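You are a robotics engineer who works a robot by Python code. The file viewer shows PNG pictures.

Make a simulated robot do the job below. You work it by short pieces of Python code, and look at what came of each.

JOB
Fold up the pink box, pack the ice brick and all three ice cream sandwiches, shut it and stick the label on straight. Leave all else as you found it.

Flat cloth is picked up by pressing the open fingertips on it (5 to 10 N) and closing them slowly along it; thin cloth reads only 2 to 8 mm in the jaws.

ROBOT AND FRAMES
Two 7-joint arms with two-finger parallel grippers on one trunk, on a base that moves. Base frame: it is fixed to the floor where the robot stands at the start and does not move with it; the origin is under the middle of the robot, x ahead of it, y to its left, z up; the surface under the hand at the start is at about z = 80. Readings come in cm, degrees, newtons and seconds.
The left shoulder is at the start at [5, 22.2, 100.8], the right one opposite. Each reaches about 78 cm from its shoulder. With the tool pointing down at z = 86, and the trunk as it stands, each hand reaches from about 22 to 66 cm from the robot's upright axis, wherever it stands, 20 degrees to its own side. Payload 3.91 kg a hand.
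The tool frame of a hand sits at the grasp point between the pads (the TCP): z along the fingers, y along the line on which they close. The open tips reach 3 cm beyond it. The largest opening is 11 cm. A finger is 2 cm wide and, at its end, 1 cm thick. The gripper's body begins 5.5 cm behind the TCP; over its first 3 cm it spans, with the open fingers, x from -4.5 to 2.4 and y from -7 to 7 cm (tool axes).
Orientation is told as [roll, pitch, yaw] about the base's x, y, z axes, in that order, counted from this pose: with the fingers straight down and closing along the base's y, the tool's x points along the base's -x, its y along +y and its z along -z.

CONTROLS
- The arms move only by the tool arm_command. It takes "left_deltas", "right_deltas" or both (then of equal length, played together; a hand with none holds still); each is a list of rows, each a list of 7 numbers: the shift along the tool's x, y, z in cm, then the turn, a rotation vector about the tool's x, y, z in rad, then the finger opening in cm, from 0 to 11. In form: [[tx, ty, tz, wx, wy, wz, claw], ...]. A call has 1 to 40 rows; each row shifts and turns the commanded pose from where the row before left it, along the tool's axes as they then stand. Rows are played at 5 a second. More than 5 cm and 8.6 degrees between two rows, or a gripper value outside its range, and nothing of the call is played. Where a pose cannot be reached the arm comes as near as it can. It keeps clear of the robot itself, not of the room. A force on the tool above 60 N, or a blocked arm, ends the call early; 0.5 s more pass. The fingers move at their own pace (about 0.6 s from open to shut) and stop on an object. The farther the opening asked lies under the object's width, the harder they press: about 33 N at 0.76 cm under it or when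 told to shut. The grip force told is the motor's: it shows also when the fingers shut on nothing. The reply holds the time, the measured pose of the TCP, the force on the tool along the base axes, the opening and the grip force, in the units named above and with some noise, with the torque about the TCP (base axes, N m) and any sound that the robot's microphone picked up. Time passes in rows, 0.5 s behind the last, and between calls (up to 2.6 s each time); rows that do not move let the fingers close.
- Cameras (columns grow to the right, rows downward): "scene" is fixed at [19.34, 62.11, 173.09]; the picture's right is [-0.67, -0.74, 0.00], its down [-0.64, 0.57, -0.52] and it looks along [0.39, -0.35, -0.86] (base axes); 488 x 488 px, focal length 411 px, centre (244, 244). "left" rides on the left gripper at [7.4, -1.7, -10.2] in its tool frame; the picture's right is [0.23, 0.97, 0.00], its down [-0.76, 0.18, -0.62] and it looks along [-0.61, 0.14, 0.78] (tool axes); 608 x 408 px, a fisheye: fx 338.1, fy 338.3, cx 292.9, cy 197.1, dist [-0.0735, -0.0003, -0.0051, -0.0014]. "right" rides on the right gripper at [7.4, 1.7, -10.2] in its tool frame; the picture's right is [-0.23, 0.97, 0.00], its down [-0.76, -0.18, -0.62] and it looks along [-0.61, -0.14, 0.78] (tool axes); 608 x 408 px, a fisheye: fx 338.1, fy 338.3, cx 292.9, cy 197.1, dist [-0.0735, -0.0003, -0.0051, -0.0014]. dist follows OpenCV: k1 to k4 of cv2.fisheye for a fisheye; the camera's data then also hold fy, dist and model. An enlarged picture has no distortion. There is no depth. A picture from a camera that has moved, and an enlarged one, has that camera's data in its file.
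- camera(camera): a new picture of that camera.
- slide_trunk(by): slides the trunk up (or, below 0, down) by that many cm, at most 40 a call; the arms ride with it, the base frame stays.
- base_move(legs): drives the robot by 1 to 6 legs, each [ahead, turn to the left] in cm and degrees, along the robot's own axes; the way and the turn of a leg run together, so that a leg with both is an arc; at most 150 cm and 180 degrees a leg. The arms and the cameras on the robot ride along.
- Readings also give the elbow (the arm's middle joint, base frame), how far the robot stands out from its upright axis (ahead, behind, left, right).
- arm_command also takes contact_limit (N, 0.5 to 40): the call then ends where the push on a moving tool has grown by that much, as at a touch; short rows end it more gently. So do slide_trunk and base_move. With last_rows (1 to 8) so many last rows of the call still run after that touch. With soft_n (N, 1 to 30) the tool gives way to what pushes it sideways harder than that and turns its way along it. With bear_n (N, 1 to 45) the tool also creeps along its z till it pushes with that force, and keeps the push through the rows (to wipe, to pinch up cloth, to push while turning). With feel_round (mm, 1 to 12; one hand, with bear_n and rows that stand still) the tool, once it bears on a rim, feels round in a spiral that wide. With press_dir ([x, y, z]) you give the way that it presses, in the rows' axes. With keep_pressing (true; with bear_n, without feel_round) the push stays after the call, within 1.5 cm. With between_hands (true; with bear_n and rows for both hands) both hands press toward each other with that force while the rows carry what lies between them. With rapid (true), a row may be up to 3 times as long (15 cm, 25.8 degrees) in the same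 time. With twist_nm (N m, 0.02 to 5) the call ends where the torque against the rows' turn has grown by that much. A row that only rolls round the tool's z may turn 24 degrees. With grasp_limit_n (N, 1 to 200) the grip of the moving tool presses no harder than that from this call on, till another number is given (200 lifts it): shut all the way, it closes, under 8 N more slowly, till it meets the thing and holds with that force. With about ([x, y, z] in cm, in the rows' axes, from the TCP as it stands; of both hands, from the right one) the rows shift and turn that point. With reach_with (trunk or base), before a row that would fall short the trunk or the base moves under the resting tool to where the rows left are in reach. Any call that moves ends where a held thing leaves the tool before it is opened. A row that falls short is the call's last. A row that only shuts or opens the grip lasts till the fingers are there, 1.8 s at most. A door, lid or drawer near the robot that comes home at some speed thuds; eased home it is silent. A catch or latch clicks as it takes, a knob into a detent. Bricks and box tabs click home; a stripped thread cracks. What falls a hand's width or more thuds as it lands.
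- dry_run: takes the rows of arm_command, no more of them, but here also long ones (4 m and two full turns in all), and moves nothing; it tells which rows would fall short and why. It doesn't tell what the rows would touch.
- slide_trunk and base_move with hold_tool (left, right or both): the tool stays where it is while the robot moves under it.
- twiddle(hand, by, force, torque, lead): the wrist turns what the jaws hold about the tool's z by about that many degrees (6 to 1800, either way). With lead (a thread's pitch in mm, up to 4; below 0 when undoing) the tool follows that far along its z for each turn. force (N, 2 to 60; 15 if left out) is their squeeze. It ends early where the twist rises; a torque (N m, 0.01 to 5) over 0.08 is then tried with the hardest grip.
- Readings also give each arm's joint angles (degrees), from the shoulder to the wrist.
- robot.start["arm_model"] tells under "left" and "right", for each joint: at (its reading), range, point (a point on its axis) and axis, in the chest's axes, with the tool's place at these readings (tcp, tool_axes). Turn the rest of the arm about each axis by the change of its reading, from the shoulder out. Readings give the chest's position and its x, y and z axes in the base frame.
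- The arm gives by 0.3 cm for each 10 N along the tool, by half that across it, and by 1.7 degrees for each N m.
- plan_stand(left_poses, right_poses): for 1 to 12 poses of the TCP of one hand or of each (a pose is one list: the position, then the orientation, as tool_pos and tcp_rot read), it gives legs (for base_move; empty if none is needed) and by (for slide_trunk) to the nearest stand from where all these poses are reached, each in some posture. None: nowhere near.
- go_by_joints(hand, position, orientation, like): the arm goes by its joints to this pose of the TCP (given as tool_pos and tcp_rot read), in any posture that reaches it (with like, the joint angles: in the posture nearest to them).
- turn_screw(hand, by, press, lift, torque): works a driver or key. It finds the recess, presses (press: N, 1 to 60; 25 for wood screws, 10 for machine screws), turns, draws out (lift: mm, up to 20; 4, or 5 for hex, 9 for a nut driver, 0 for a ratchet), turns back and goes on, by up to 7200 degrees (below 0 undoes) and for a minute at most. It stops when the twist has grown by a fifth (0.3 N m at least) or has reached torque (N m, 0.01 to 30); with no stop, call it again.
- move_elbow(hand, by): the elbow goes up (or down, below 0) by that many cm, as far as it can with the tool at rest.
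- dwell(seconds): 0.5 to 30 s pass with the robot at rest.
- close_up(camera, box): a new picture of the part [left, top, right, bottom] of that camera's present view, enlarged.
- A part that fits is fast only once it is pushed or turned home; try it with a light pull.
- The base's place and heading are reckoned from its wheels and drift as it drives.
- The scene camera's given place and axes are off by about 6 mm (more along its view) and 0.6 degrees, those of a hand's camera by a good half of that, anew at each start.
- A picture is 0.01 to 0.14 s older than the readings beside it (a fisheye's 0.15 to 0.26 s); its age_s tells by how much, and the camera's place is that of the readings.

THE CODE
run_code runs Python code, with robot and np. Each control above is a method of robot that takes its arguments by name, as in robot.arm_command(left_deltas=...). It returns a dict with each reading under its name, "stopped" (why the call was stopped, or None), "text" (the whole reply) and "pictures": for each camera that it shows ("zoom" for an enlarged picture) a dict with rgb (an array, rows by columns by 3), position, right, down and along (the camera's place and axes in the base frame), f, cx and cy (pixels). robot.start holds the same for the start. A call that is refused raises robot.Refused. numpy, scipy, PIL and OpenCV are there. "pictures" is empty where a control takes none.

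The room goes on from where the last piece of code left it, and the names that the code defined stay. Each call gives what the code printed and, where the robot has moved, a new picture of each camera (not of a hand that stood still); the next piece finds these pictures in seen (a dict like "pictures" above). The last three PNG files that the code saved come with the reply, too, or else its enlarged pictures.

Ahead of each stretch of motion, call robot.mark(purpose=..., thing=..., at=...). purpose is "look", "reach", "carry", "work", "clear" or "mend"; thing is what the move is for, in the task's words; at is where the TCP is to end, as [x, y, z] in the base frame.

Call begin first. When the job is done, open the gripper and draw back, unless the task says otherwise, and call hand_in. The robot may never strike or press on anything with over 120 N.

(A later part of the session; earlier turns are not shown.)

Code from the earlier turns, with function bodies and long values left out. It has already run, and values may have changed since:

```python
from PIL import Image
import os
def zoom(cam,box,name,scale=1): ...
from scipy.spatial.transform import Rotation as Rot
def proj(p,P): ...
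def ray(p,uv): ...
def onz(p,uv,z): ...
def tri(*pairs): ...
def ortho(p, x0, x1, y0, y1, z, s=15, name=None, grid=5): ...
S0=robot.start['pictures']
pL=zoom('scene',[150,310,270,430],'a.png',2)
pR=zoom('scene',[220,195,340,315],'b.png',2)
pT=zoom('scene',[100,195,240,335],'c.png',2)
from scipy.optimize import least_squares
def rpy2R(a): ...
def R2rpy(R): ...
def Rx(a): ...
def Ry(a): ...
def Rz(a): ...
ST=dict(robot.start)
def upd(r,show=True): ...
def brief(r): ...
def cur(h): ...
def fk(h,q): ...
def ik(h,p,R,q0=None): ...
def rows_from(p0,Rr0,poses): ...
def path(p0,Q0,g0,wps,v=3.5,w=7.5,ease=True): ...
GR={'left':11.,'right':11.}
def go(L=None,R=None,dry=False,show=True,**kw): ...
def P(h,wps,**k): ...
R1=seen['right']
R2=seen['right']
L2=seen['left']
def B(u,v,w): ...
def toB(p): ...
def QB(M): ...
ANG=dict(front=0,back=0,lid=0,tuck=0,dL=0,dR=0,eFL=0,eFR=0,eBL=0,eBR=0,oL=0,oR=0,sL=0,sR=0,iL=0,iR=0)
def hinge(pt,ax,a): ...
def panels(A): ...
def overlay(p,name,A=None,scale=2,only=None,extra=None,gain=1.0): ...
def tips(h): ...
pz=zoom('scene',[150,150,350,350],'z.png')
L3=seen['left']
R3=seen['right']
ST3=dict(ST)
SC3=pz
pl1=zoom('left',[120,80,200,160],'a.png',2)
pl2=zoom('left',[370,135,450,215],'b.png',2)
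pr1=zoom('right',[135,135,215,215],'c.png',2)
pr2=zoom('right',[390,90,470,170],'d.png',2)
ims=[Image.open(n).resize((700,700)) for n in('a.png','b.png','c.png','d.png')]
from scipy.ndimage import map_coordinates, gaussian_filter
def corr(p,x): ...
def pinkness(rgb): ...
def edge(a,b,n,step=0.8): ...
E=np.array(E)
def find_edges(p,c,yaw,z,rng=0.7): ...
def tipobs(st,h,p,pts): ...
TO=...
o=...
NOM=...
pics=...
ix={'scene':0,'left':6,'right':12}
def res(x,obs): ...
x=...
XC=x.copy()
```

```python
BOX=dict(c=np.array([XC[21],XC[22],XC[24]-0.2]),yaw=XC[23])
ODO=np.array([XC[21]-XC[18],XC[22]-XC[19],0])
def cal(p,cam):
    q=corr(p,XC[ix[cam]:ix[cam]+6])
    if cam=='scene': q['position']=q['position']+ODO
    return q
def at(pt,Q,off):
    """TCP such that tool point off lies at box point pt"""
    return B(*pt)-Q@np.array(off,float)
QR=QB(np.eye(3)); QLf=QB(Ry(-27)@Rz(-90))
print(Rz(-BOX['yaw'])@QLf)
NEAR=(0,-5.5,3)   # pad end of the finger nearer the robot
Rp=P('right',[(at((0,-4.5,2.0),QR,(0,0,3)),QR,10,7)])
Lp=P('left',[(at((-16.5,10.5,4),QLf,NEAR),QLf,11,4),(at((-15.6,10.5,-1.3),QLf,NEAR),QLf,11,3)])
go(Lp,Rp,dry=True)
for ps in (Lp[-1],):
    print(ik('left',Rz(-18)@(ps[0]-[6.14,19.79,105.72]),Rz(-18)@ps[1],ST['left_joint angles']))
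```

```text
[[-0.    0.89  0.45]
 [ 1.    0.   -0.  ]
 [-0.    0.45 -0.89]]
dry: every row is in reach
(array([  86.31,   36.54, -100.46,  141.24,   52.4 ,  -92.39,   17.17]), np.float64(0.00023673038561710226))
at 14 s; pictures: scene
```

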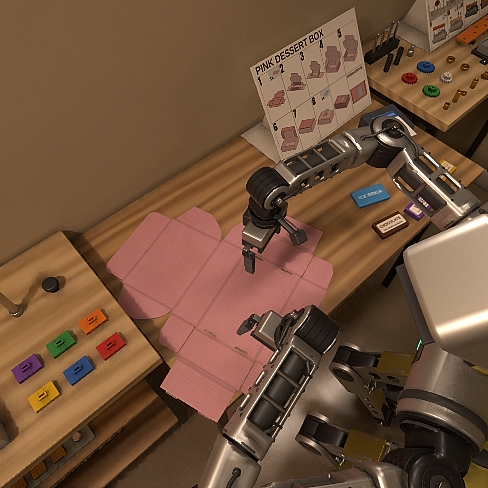

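```python
robot.mark(purpose='reach',thing='pink box front wall',at=[float(x) for x in Lp[-1][0]])
go(Lp,Rp)
robot.mark(purpose='work',thing='pink box (hold its floor down)',at=[float(x) for x in at((0,-4.5,0.2),QR,(0,0,3))])
r=go(R=P('right',[(at((0,-4.5,-0.6),QR,(0,0,3)),QR,10,6)]),contact_limit=4)
def tipB(h,off): p,Q=cur(h); return toB(p+Q@np.array(off,float))
print(tipB('right',(0,0,3)))
def still(h,n=3,g=None): return [[0,0,0,0,0,0,GR[h] if g is None else g]]*n
r=upd(robot.arm_command(right_deltas=still('right',3),bear_n=15,keep_pressing=True))
print(tipB('right',(0,0,3)),tipB('left',NEAR))
```

```text
t: 16.3 | left_tool_pos: [34.16, 39.9, 83.62] | left_tcp_rot: [26.9, 0.2, -71.2] | left_force: [-0.9, -0.3, -0.9] | left_moment: [-0.02, -0.02, 0.02] | left_gripper_width: 11.02 | left_grasp_force: 0.0 | right_tool_pos: [50.51, 29.61, 84.61] | right_tcp_rot: [0.0, -0.2, 18.9] | right_force: [0.4, 0.2, -0.5] | right_moment: [-0.02, 0.01, 0.01] | right_gripper_width: 9.96 | right_grasp_force: 0.1 | left joints allow a turn about the tool's z of: [230.0, -180.0] | right joints allow a turn about the tool's z of: [280.0, -60.0]
t: 17.9 | left_tool_pos: [34.16, 39.92, 83.61] | left_tcp_rot: [26.8, 0.1, -71.2] | left_force: [0.7, -0.6, 0.0] | left_moment: [-0.02, -0.05, 0.02] | left_gripper_width: 11.02 | left_grasp_force: 0.1 | right_tool_pos: [50.53, 29.41, 83.27] | right_tcp_rot: [0.0, -0.2, 18.9] | right_force: [-0.1, -0.2, 1.7] | right_moment: [-0.01, 0.0, -0.01] | right_gripper_width: 9.97 | right_grasp_force: 0.0 | right joints allow a turn about the tool's z of: [280.0, -60.0] | stopped in row 6 (right hand): the force on the tool changed by as much as was asked; the commanded pose now lies on the row's line, as far along as the tool got
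[ 0.05 -4.65  0.52]
t: 18.6 | left_tool_pos: [34.23, 39.85, 83.56] | left_tcp_rot: [26.9, 0.1, -71.2] | left_force: [0.2, -1.0, -0.1] | left_mean force: [-0.36, -0.31, 0.34] | left_moment: [-0.01, 0.01, 0.0] | left_gripper_width: 11.02 | left_grasp_force: 0.1 | right_tool_pos: [50.52, 29.41, 83.26] | right_tcp_rot: [0.0, -0.3, 18.9] | right_force: [-1.8, -0.9, 16.1] | right_mean force: [-1.46, -1.2, 11.14] | right_still pressing with: 15 | right_moment: [-0.17, 0.09, 0.04] | right_gripper_width: 9.97 | right_grasp_force: 0.1 | right joints allow a turn about the tool's z of: [280.0, -60.0]
[ 0.04 -4.64  0.51] [-15.55  10.53  -1.35]
at 19 s; pictures: scene, right, left
```

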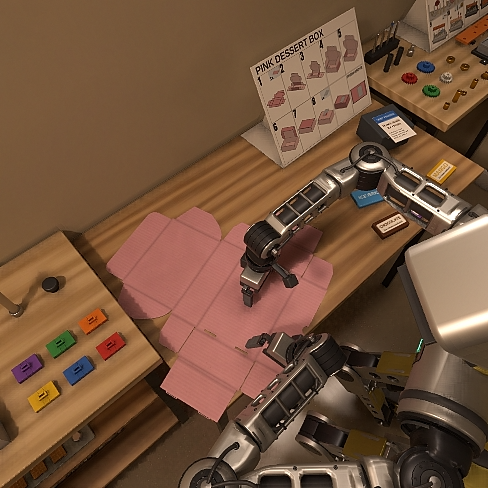

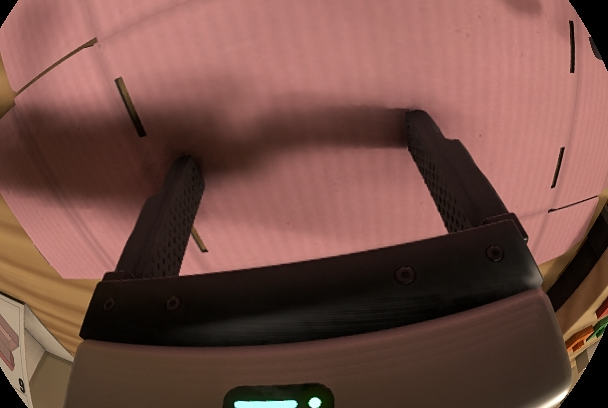

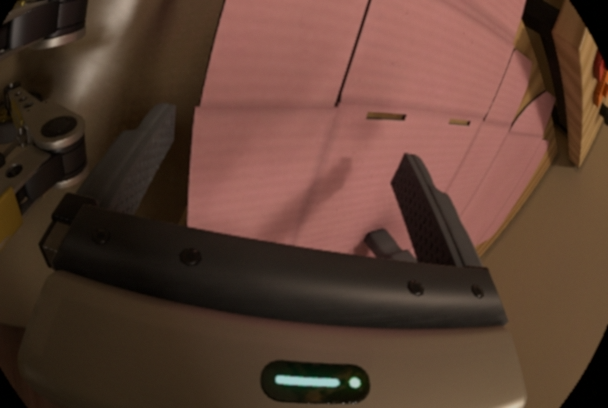

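```python
L4=seen['left'];R4=seen['right']
pics+=[('left',1,L4),('right',1,R4)]
def res2(x,obs): return np.r_[res(x,obs),(x[24]-80.22)/0.02]
x=XC.copy()
for rng in(0.6,0.4):
    obs=[find_edges(corr(p,x[ix[cam]:ix[cam]+6]),[x[18+3*k],x[19+3*k],0],x[20+3*k],x[24],rng) for cam,k,p in pics]
    obs=[o[::max(1,len(o)//45)] for o in obs]
    s=least_squares(res2,x,args=(obs,),loss='soft_l1',max_nfev=12); x=s.x
    print([len(o) for o in obs],np.median(abs(s.fun)).round(2)); print(x[:6],x[6:12],x[12:18],x[18:])
XC=x.copy()
BOX=dict(c=np.array([XC[21],XC[22],80.03]),yaw=XC[23]); ODO=np.array([XC[21]-XC[18],XC[22]-XC[19],0])
overlay(cal(L4,'left'),'a.png',extra=tips('left')+tips('right'),gain=1.3); overlay(cal(R4,'right'),'b.png',extra=tips('right'),gain=1.3)
print(tipB('right',(0,0,3)),tipB('left',NEAR))
```

```text
[54, 64, 15, 78, 86, 47, 58, 33, 33, 48, 83, 36, 37] 0.28
[ 0.42 -0.03  0.3   0.18 -0.23 -0.36] [ 0.17  0.19 -0.53 -0.01 -0.03 -0.31] [-0.33 -0.25 -0.17 -0.42  0.01 -0.19] [48.28 33.92 18.87 48.92 33.82 18.88 80.21  0.97  5.57]
[54, 64, 14, 77, 85, 47, 61, 34, 34, 46, 88, 36, 46] 0.29
[ 0.41 -0.03  0.3   0.19 -0.22 -0.35] [ 0.17  0.17 -0.53 -0.06 -0.03 -0.3 ] [-0.33 -0.26 -0.16 -0.43  0.   -0.2 ] [48.27 33.91 18.86 48.9  33.82 18.89 80.22  0.97  5.56]
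[ 0.12 -4.7   0.23] [-15.48  10.47  -1.63]
at 19 s; pictures: a.png, b.png
```

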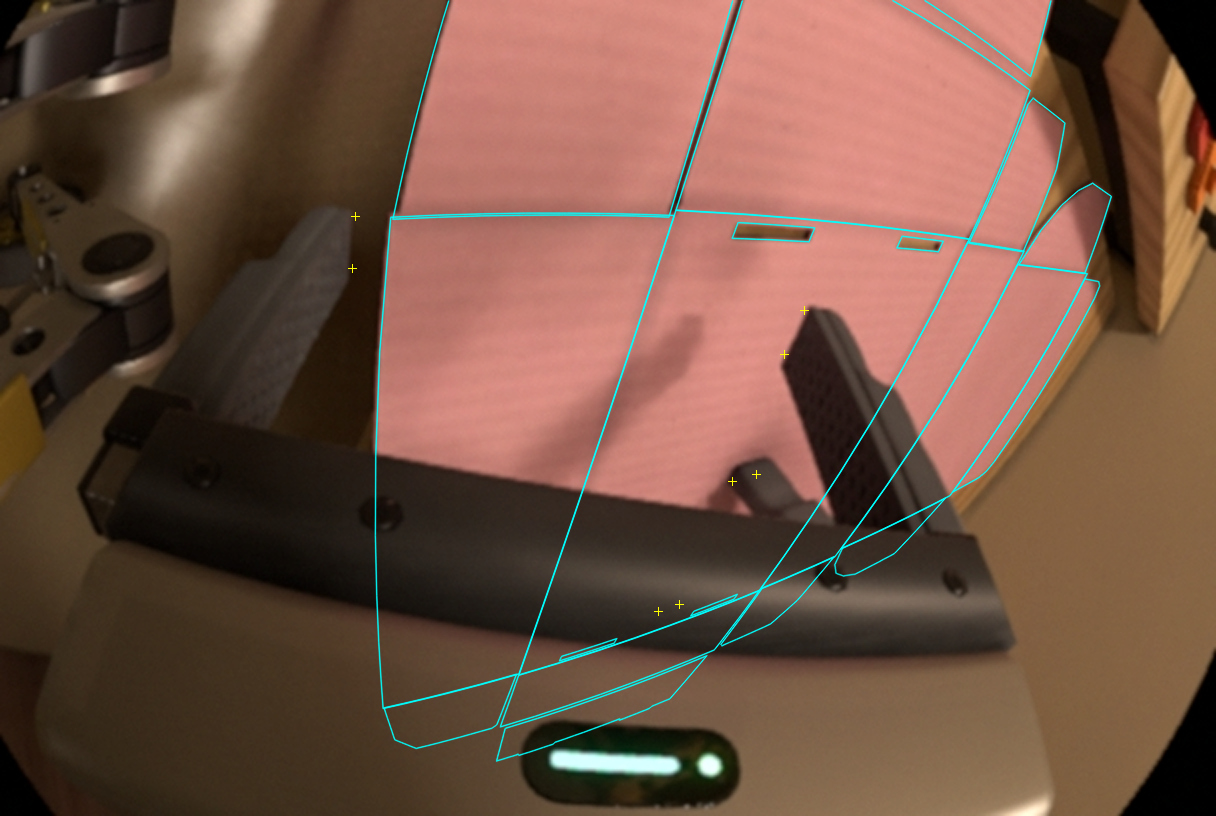

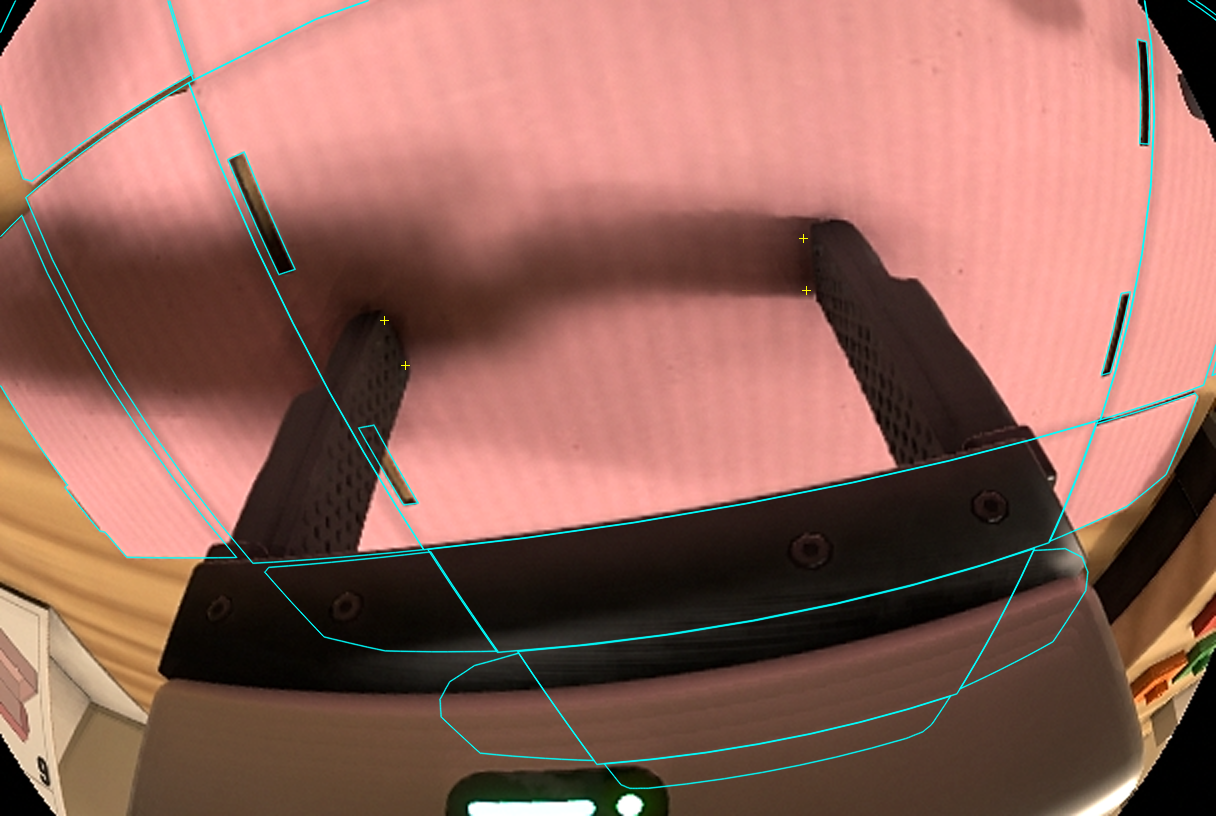

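```python
lam=np.radians(27); dF=np.array([np.sin(lam),-np.cos(lam)])
def front_tip(th,s=1.6,r=7.15):
    t=np.radians(th)
    if th<=63: q=np.array([-8-r*np.cos(t),0.1+r*np.sin(t)])+s*dF
    else: q=np.array([-8-(r-s)*np.cos(t),0.1+(r-s)*np.sin(t)])
    return (q[0],10.5,q[1])
ths=[-2,4,12,21,30,40,50,60]
Lp=[(at(front_tip(t),QLf,NEAR),QLf,11) for t in ths]
robot.mark(purpose='work',thing='pink box front wall',at=[float(x) for x in at(front_tip(125),QLf,NEAR)])
r=go(L=Lp+[Lp[-1]]*3,contact_limit=10)
print(tipB('left',NEAR))
ANG['front']=60
overlay(cal(seen['left'],'left'),'a.png',gain=1.3) if False else None
```

```text
t: 22.9 | left_tool_pos: [38.37, 41.41, 90.2] | left_tcp_rot: [26.6, 0.2, -71.4] | left_force: [-4.2, -0.5, -0.6] | left_mean force: [-4.82, -0.78, -0.58] | left_moment: [0.0, 0.15, -0.08] | left_gripper_width: 11.02 | left_grasp_force: 0.1 | right_tool_pos: [50.56, 29.54, 83.29] | right_tcp_rot: [0.0, -0.6, 18.2] | right_force: [1.0, 1.1, 14.3] | right_mean force: [1.51, 0.76, 14.96] | right_still pressing with: 15 | right_moment: [-0.15, 0.01, -0.27] | right_gripper_width: 9.96 | right_grasp_force: 0.0 | left joints allow a turn about the tool's z of: [190.0, -180.0]
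[-11.08  10.63   5.02]
at 23 s; pictures: scene, left
```

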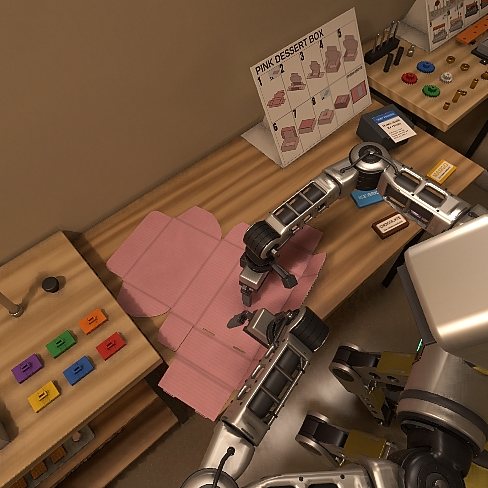

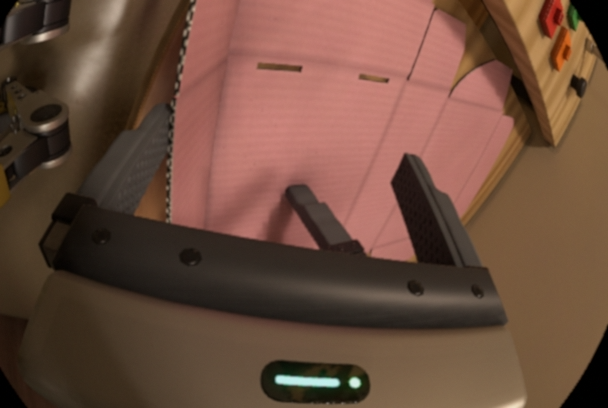

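```python
def look(cams=('left','right','scene'),box=(150,190,350,390),only=None,A=None,gain=1.3):
    out={}
    for c in cams:
        if c=='scene':
            p=cal(robot.close_up(camera='scene',box=list(box))['pictures']['zoom'],'scene')
        else:
            p=cal(robot.camera(camera=c)['pictures'][c],c)
        out[c]=p; overlay(p,c+'.png',A=A,only=only,gain=gain)
    return out
V=look()
```

```text
at 23 s; pictures: left.png, right.png, scene.png
```

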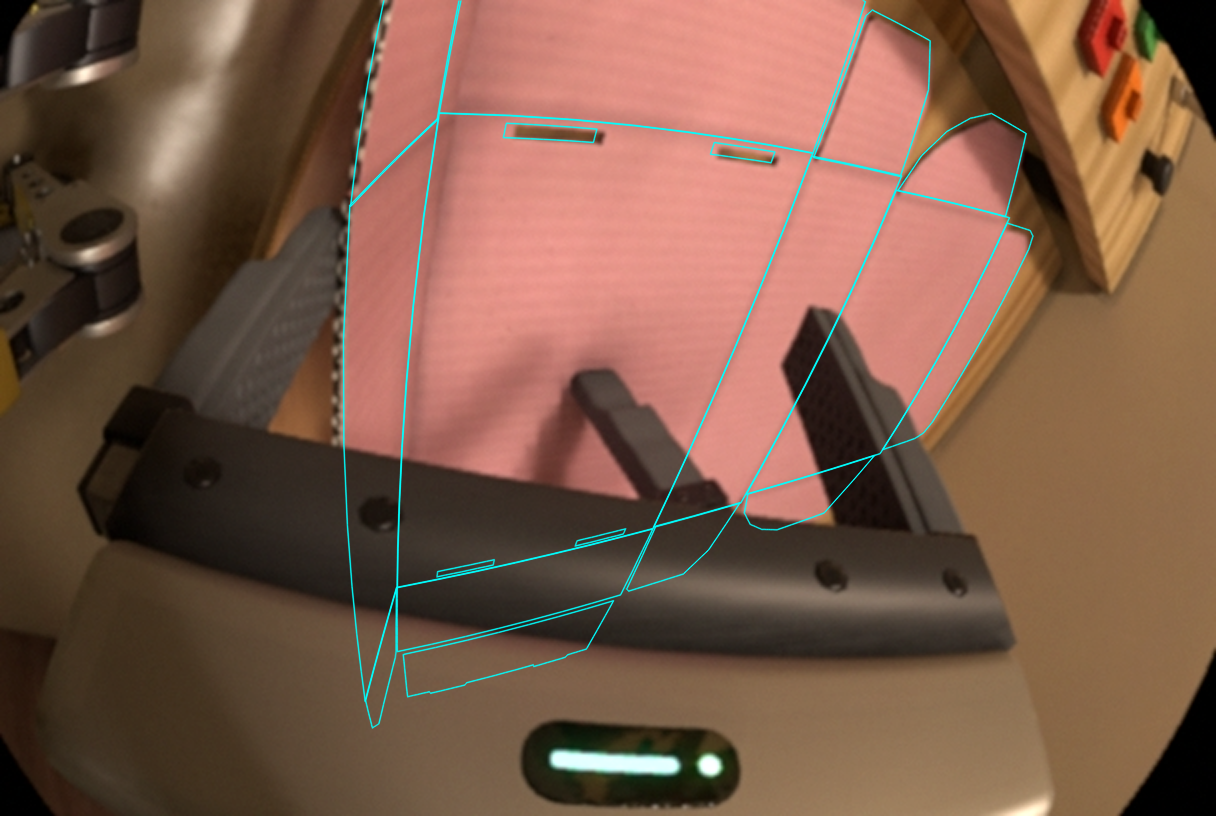

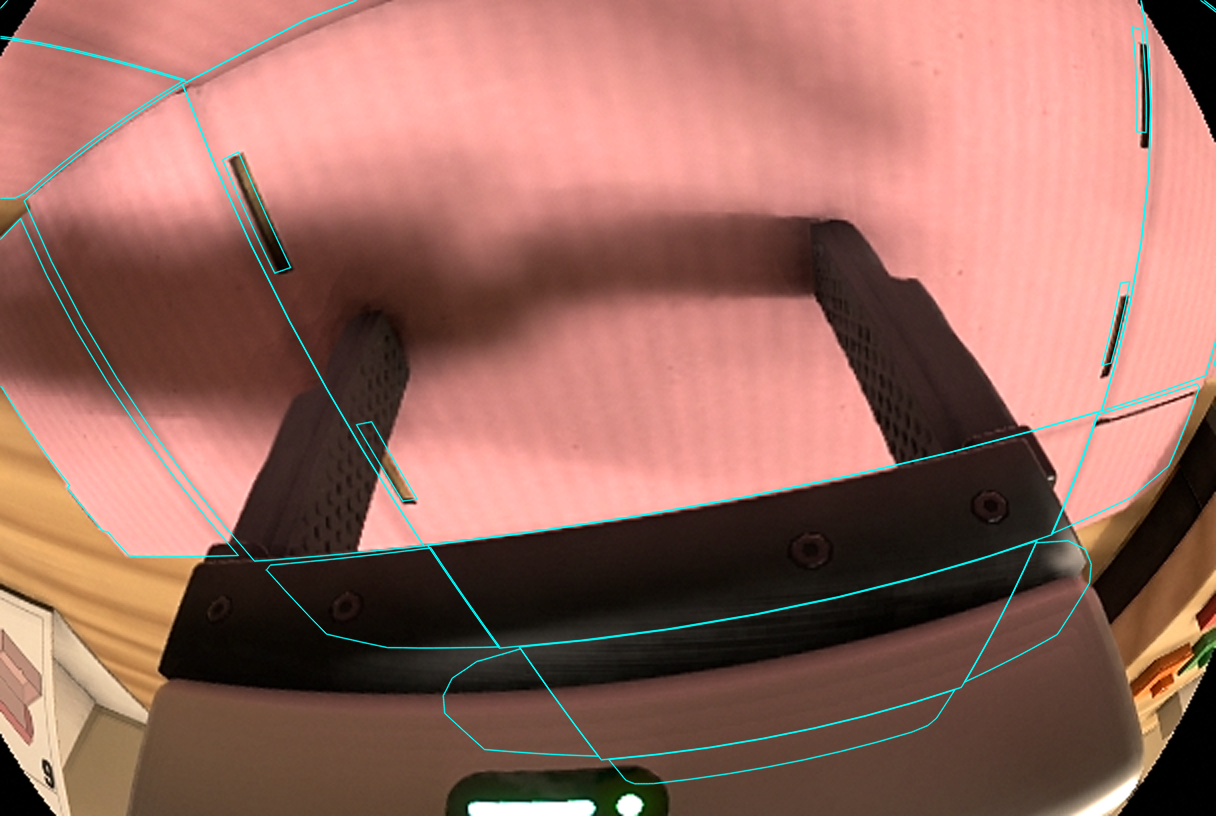

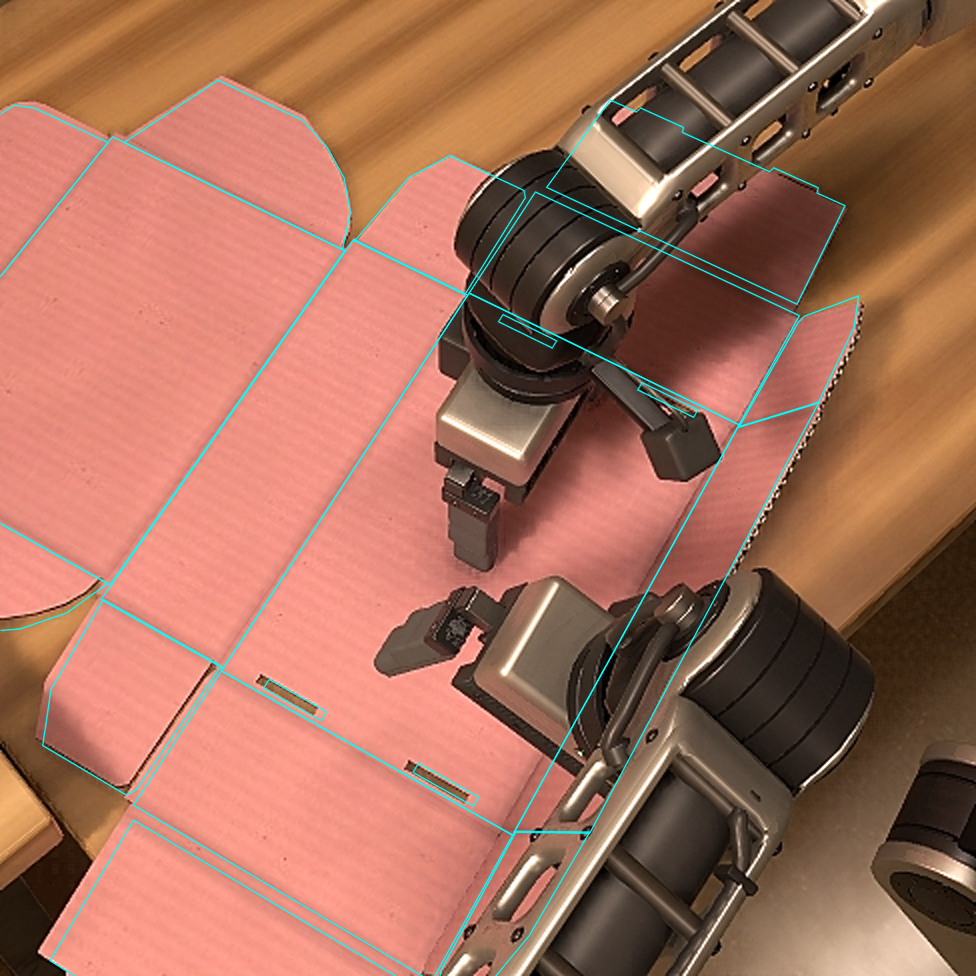

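```python
ths=[72,84,96,107,117,125]
Lp=[(at(front_tip(t),QLf,NEAR),QLf,11) for t in ths]
r=go(L=Lp+[Lp[-1]]*3,contact_limit=10)
print(tipB('left',NEAR))
ANG['front']=125
V=look(('left','right'))
```

```text
t: 26.3 | left_tool_pos: [44.43, 43.27, 90.07] | left_tcp_rot: [26.9, -0.1, -70.9] | left_force: [-2.3, 0.0, 2.5] | left_mean force: [-2.81, -0.57, 3.2] | left_moment: [-0.07, 0.24, -0.03] | left_gripper_width: 11.02 | left_grasp_force: 0.2 | right_tool_pos: [50.56, 29.54, 83.29] | right_tcp_rot: [0.0, -0.6, 18.3] | right_force: [0.9, 1.4, 14.8] | right_mean force: [1.75, 0.74, 14.66] | right_still pressing with: 15 | right_moment: [-0.15, 0.0, -0.27] | right_gripper_width: 9.96 | right_grasp_force: 0.1 | left joints allow a turn about the tool's z of: [170.0, -190.0]
[-4.72 10.37  4.88]
at 26 s; pictures: scene, left, left.png, right.png
```

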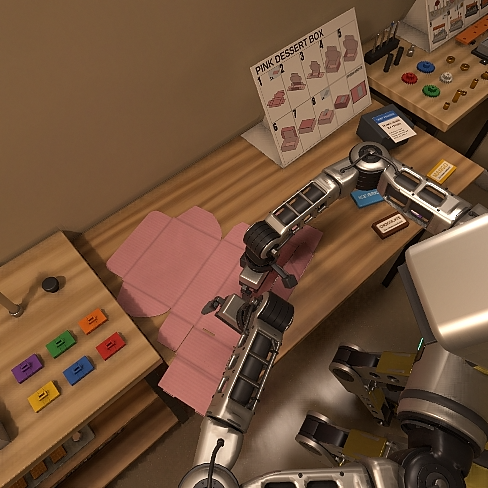

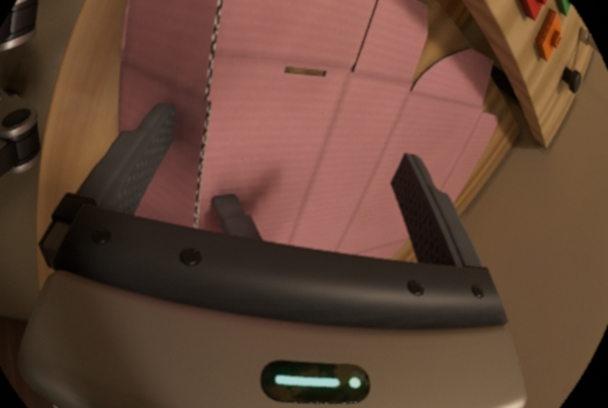

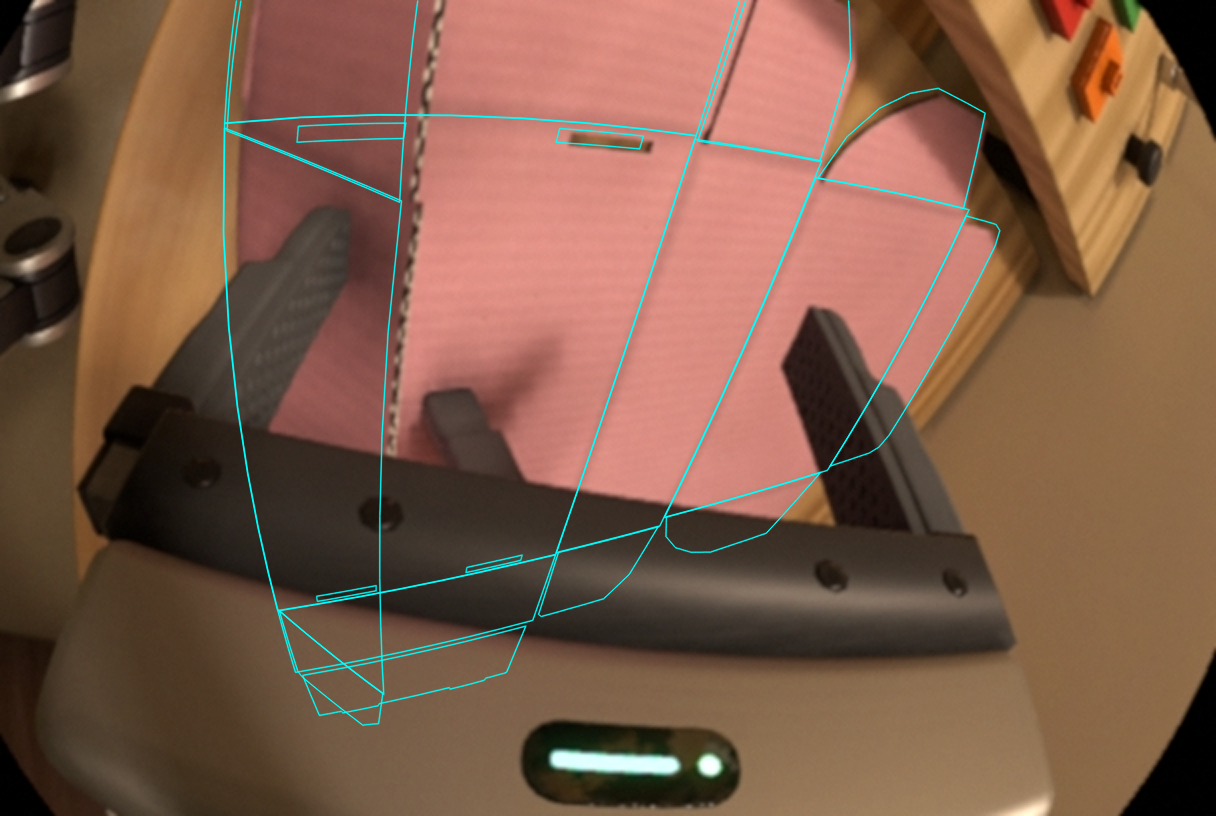

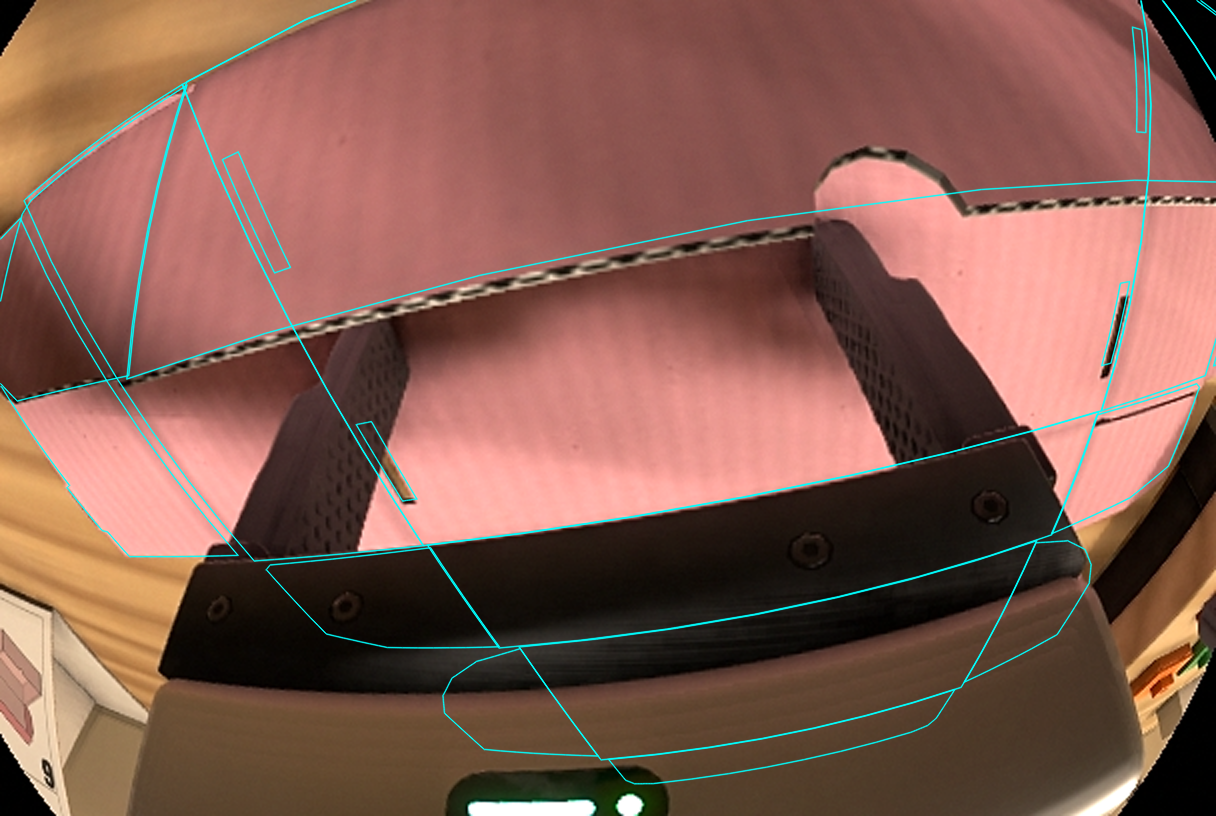

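```python
Lp=[(at(front_tip(t),QLf,NEAR),QLf,11) for t in (114,103,93)]
r=go(L=Lp+[Lp[-1]]*3)
print(tipB('left',NEAR))
ANG['front']=95
V=look(('left','right'))
```

```text
t: 27.6 | left_tool_pos: [41.37, 42.38, 90.6] | left_tcp_rot: [27.3, -0.1, -70.9] | left_force: [-1.9, 0.8, 0.8] | left_mean force: [-1.29, 0.09, -0.4] | left_moment: [0.02, 0.03, -0.05] | left_gripper_width: 11.02 | left_grasp_force: 0.1 | right_tool_pos: [50.56, 29.54, 83.29] | right_tcp_rot: [0.0, -0.5, 18.3] | right_force: [1.5, 1.0, 16.0] | right_mean force: [1.46, 0.67, 14.9] | right_still pressing with: 15 | right_moment: [-0.16, 0.03, -0.23] | right_gripper_width: 9.96 | right_grasp_force: 0.1 | left joints allow a turn about the tool's z of: [180.0, -180.0]
[-7.86 10.51  5.38]
at 28 s; pictures: scene, left, left.png, right.png
```

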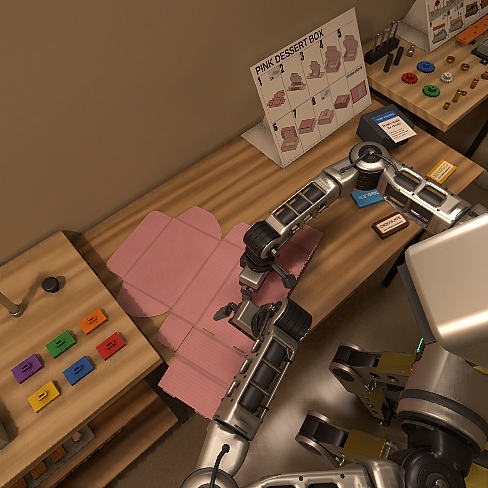

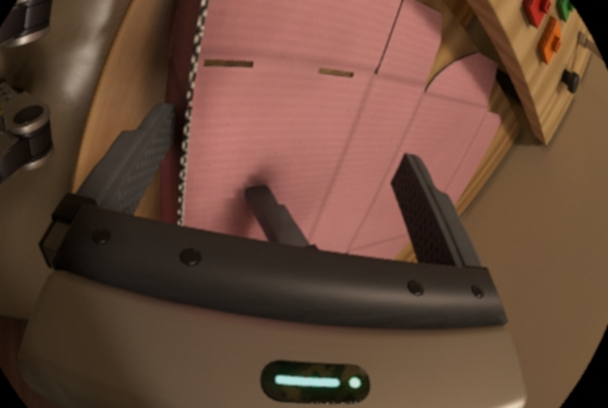

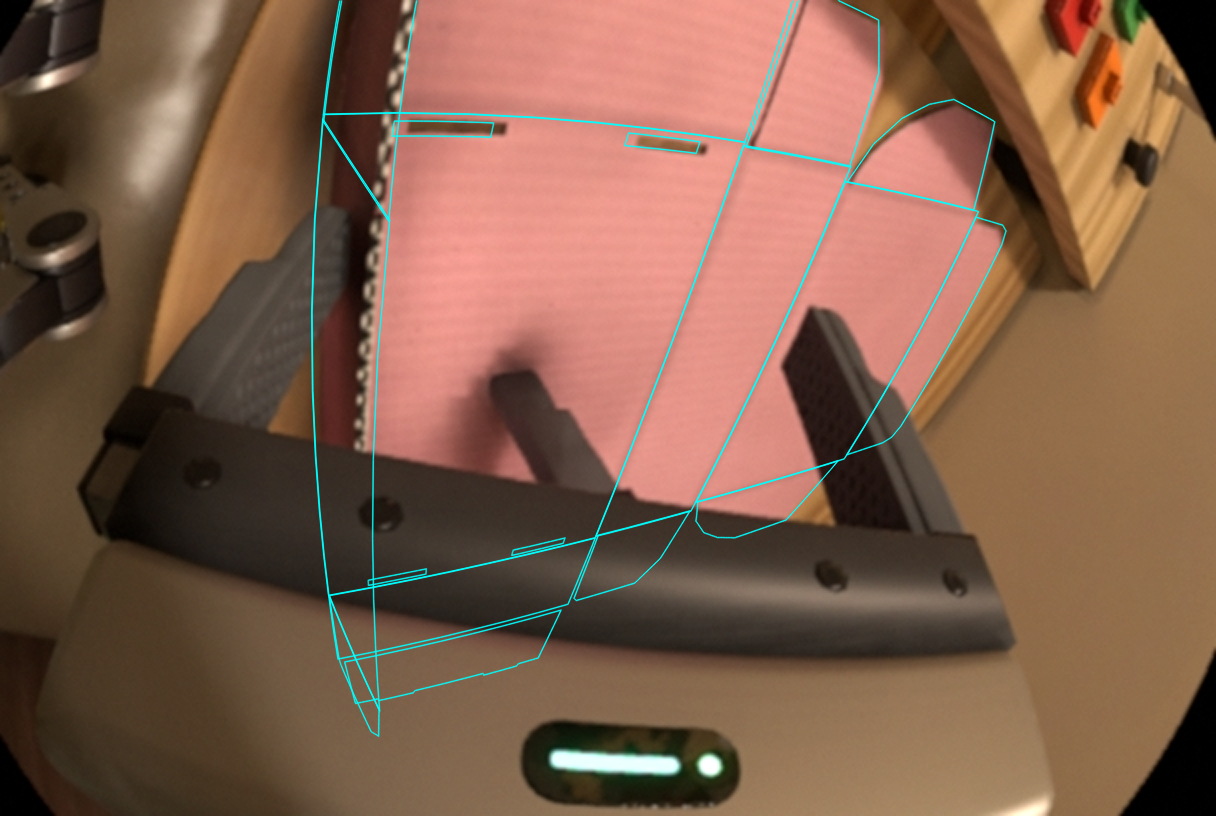

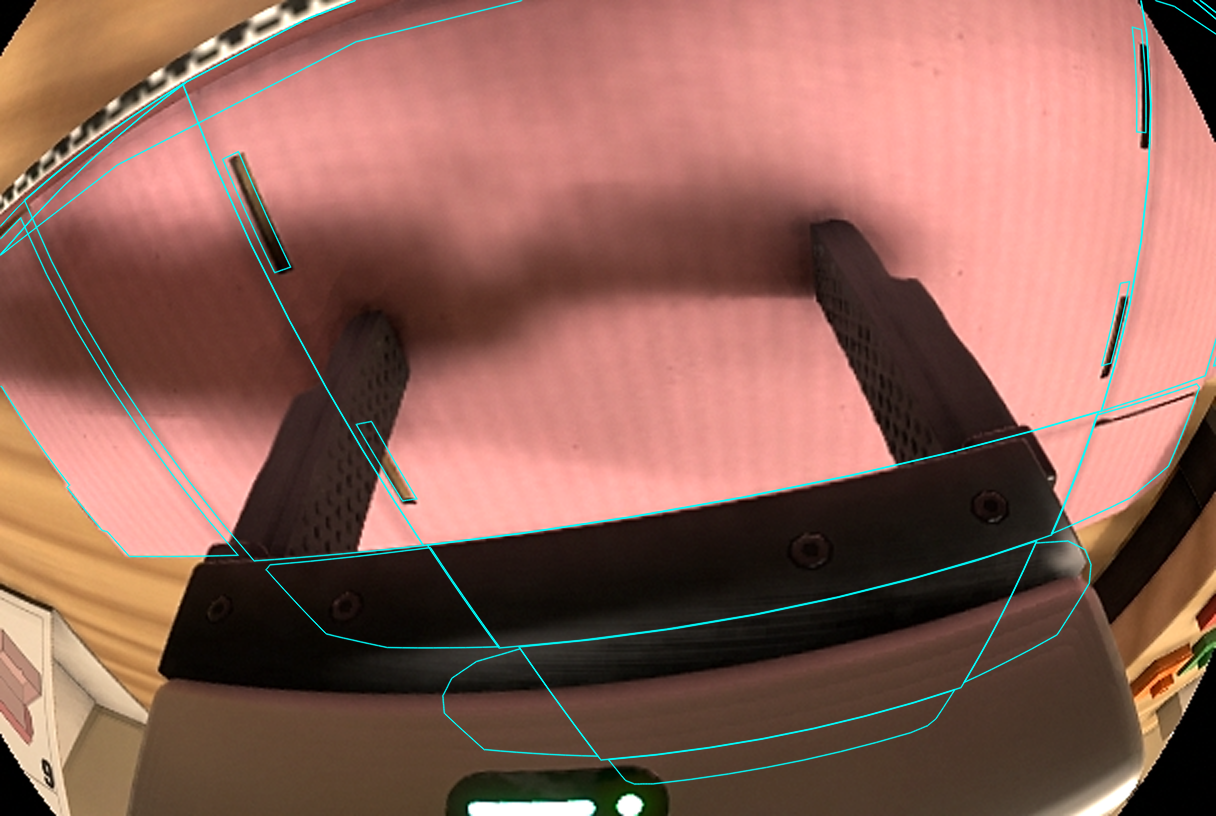

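```python
Lp=[(at(front_tip(t),QLf,NEAR),QLf,11) for t in (106,119,130,138,140,140,128,113,98,85)]
Lp+=[(at((-9.6,11.5,5.0),QLf,NEAR),QLf,11)]
r=go(L=Lp+[Lp[-1]]*2)
print(tipB('left',NEAR))
ANG['front']=92
V=look(('left','right'))
```

```text
t: 30.8 | left_tool_pos: [39.6, 42.88, 90.19] | left_tcp_rot: [27.2, -0.1, -71.3] | left_force: [-0.7, 0.3, 0.5] | left_mean force: [-0.04, 0.13, 0.05] | left_moment: [0.01, 0.03, 0.03] | left_gripper_width: 11.02 | left_grasp_force: 0.1 | right_tool_pos: [50.56, 29.54, 83.29] | right_tcp_rot: [0.0, -0.5, 18.3] | right_force: [1.0, 0.2, 14.1] | right_mean force: [0.96, 0.29, 14.5] | right_still pressing with: 15 | right_moment: [-0.16, 0.02, -0.26] | right_gripper_width: 9.96 | right_grasp_force: 0.1 | left joints allow a turn about the tool's z of: [180.0, -180.0]
[-9.39 11.59  4.98]
at 31 s; pictures: scene, left, left.png, right.png
```

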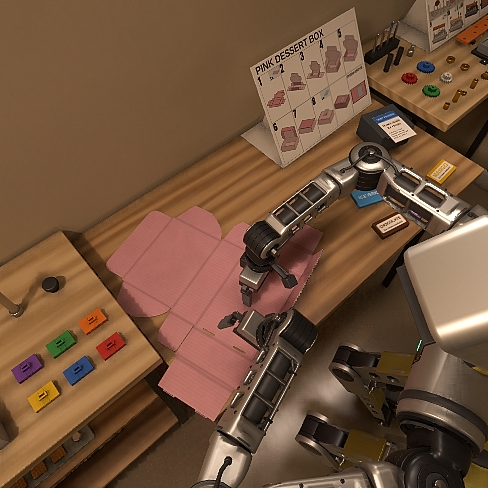

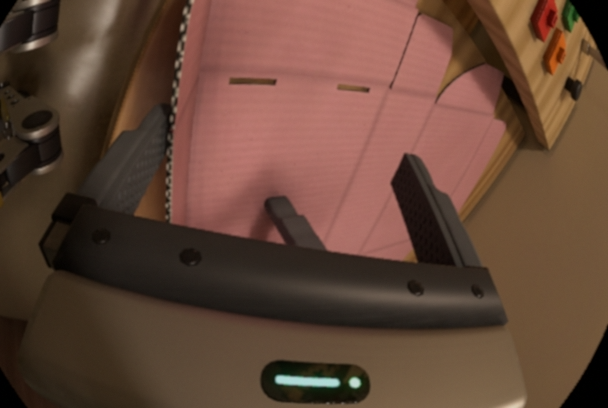

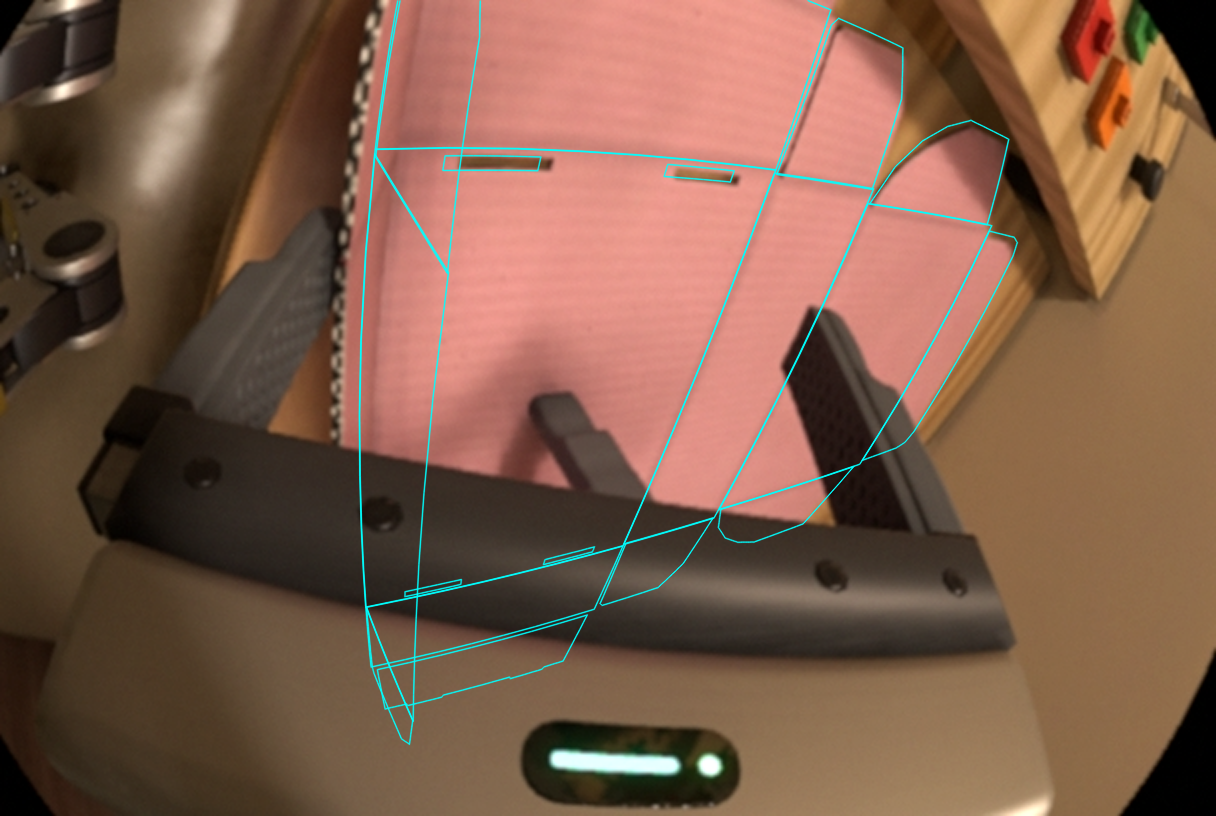

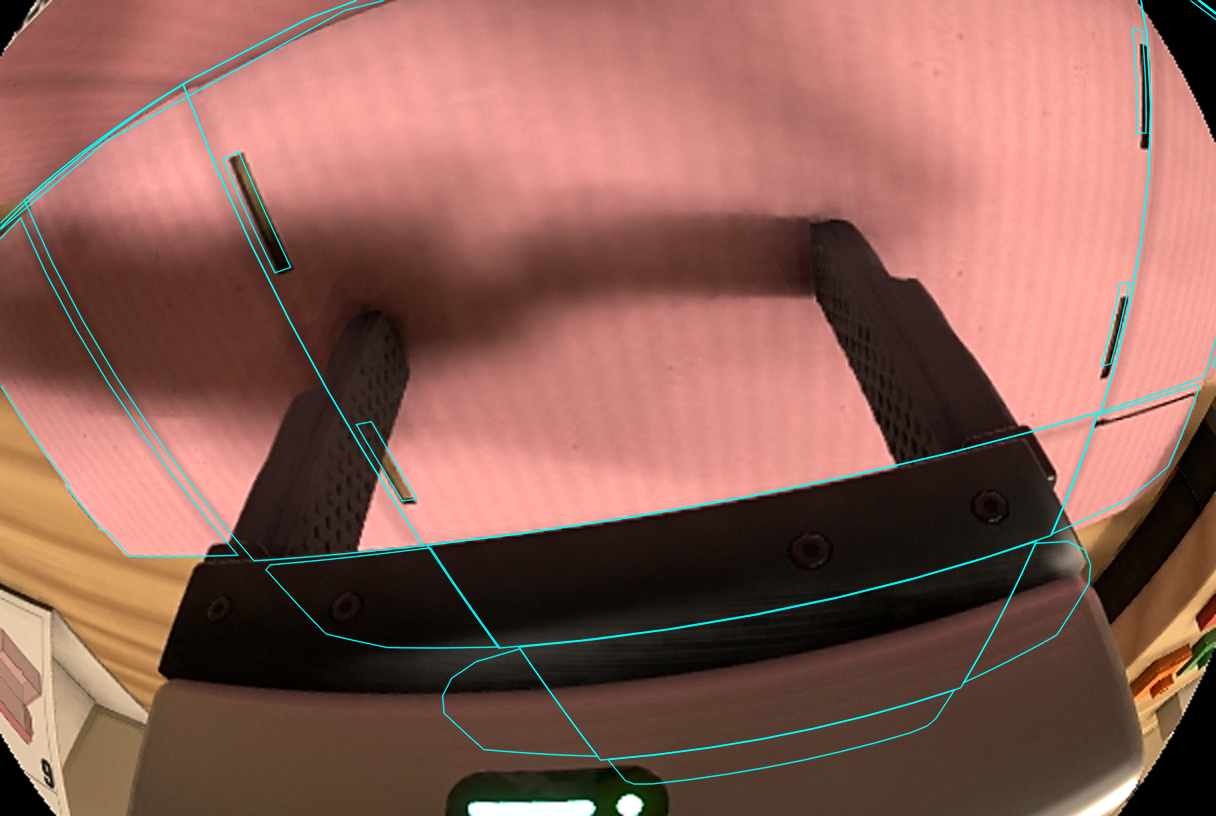

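```python
def fitpose(views,rng=0.6,ret=False):
    """refit floor pose from flat edges"""
    x0=np.array([BOX['c'][0],BOX['c'][1],BOX['yaw']])
    for rg in(rng,0.35):
        ob=[(p,find_edges(p,[x0[0],x0[1],0],x0[2],80.22,rg)) for p in views]
        pts=np.array([[*onz(p,o[4:],80.22)[:2],*o[:4]] for p,oo in ob for o in oo if use(o)])
        def f(x):
            q=(pts[:,:2]-x[:2])@Rz(x[2])[:2,:2]; return ((q-pts[:,2:4])*pts[:,4:6]).sum(1)/0.08
        s=least_squares(f,x0,loss='soft_l1'); x0=s.x
    print('pose',x0,len(pts),np.median(abs(s.fun))*0.08)
    BOX['c'][:2]=x0[:2]; BOX['yaw']=x0[2]
use=lambda o:o[0]>-8
ps=cal(robot.close_up(camera='scene',box=[150,190,350,390])['pictures']['zoom'],'scene')
fitpose([V['left'],V['right'],ps])
ANG['front']=70
overlay(ps,'scene.png'); overlay(V['left'],'left.png',gain=1.3)
pz=zoom('left',[110,60,250,200],'a.png',1.5)
r=upd(robot.dwell(seconds=1.5))
```

```text
pose [49.15 33.92 18.06] 131 0.04879559955670132
t: 32.3 | left_tool_pos: [39.61, 42.88, 90.17] | left_tcp_rot: [27.2, -0.1, -71.3] | left_force: [-0.4, 0.2, 0.7] | left_mean force: [-0.28, 0.0, 0.12] | left_moment: [0.01, -0.02, -0.02] | left_gripper_width: 11.02 | left_grasp_force: 0.1 | right_tool_pos: [50.56, 29.54, 83.29] | right_tcp_rot: [0.0, -0.5, 18.3] | right_force: [1.9, -0.3, 14.9] | right_mean force: [1.15, 0.53, 14.78] | right_still pressing with: 15 | right_moment: [-0.14, 0.05, -0.24] | right_gripper_width: 9.96 | right_grasp_force: 0.1
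at 32 s; pictures: scene, scene.png, left.png, a.png
```

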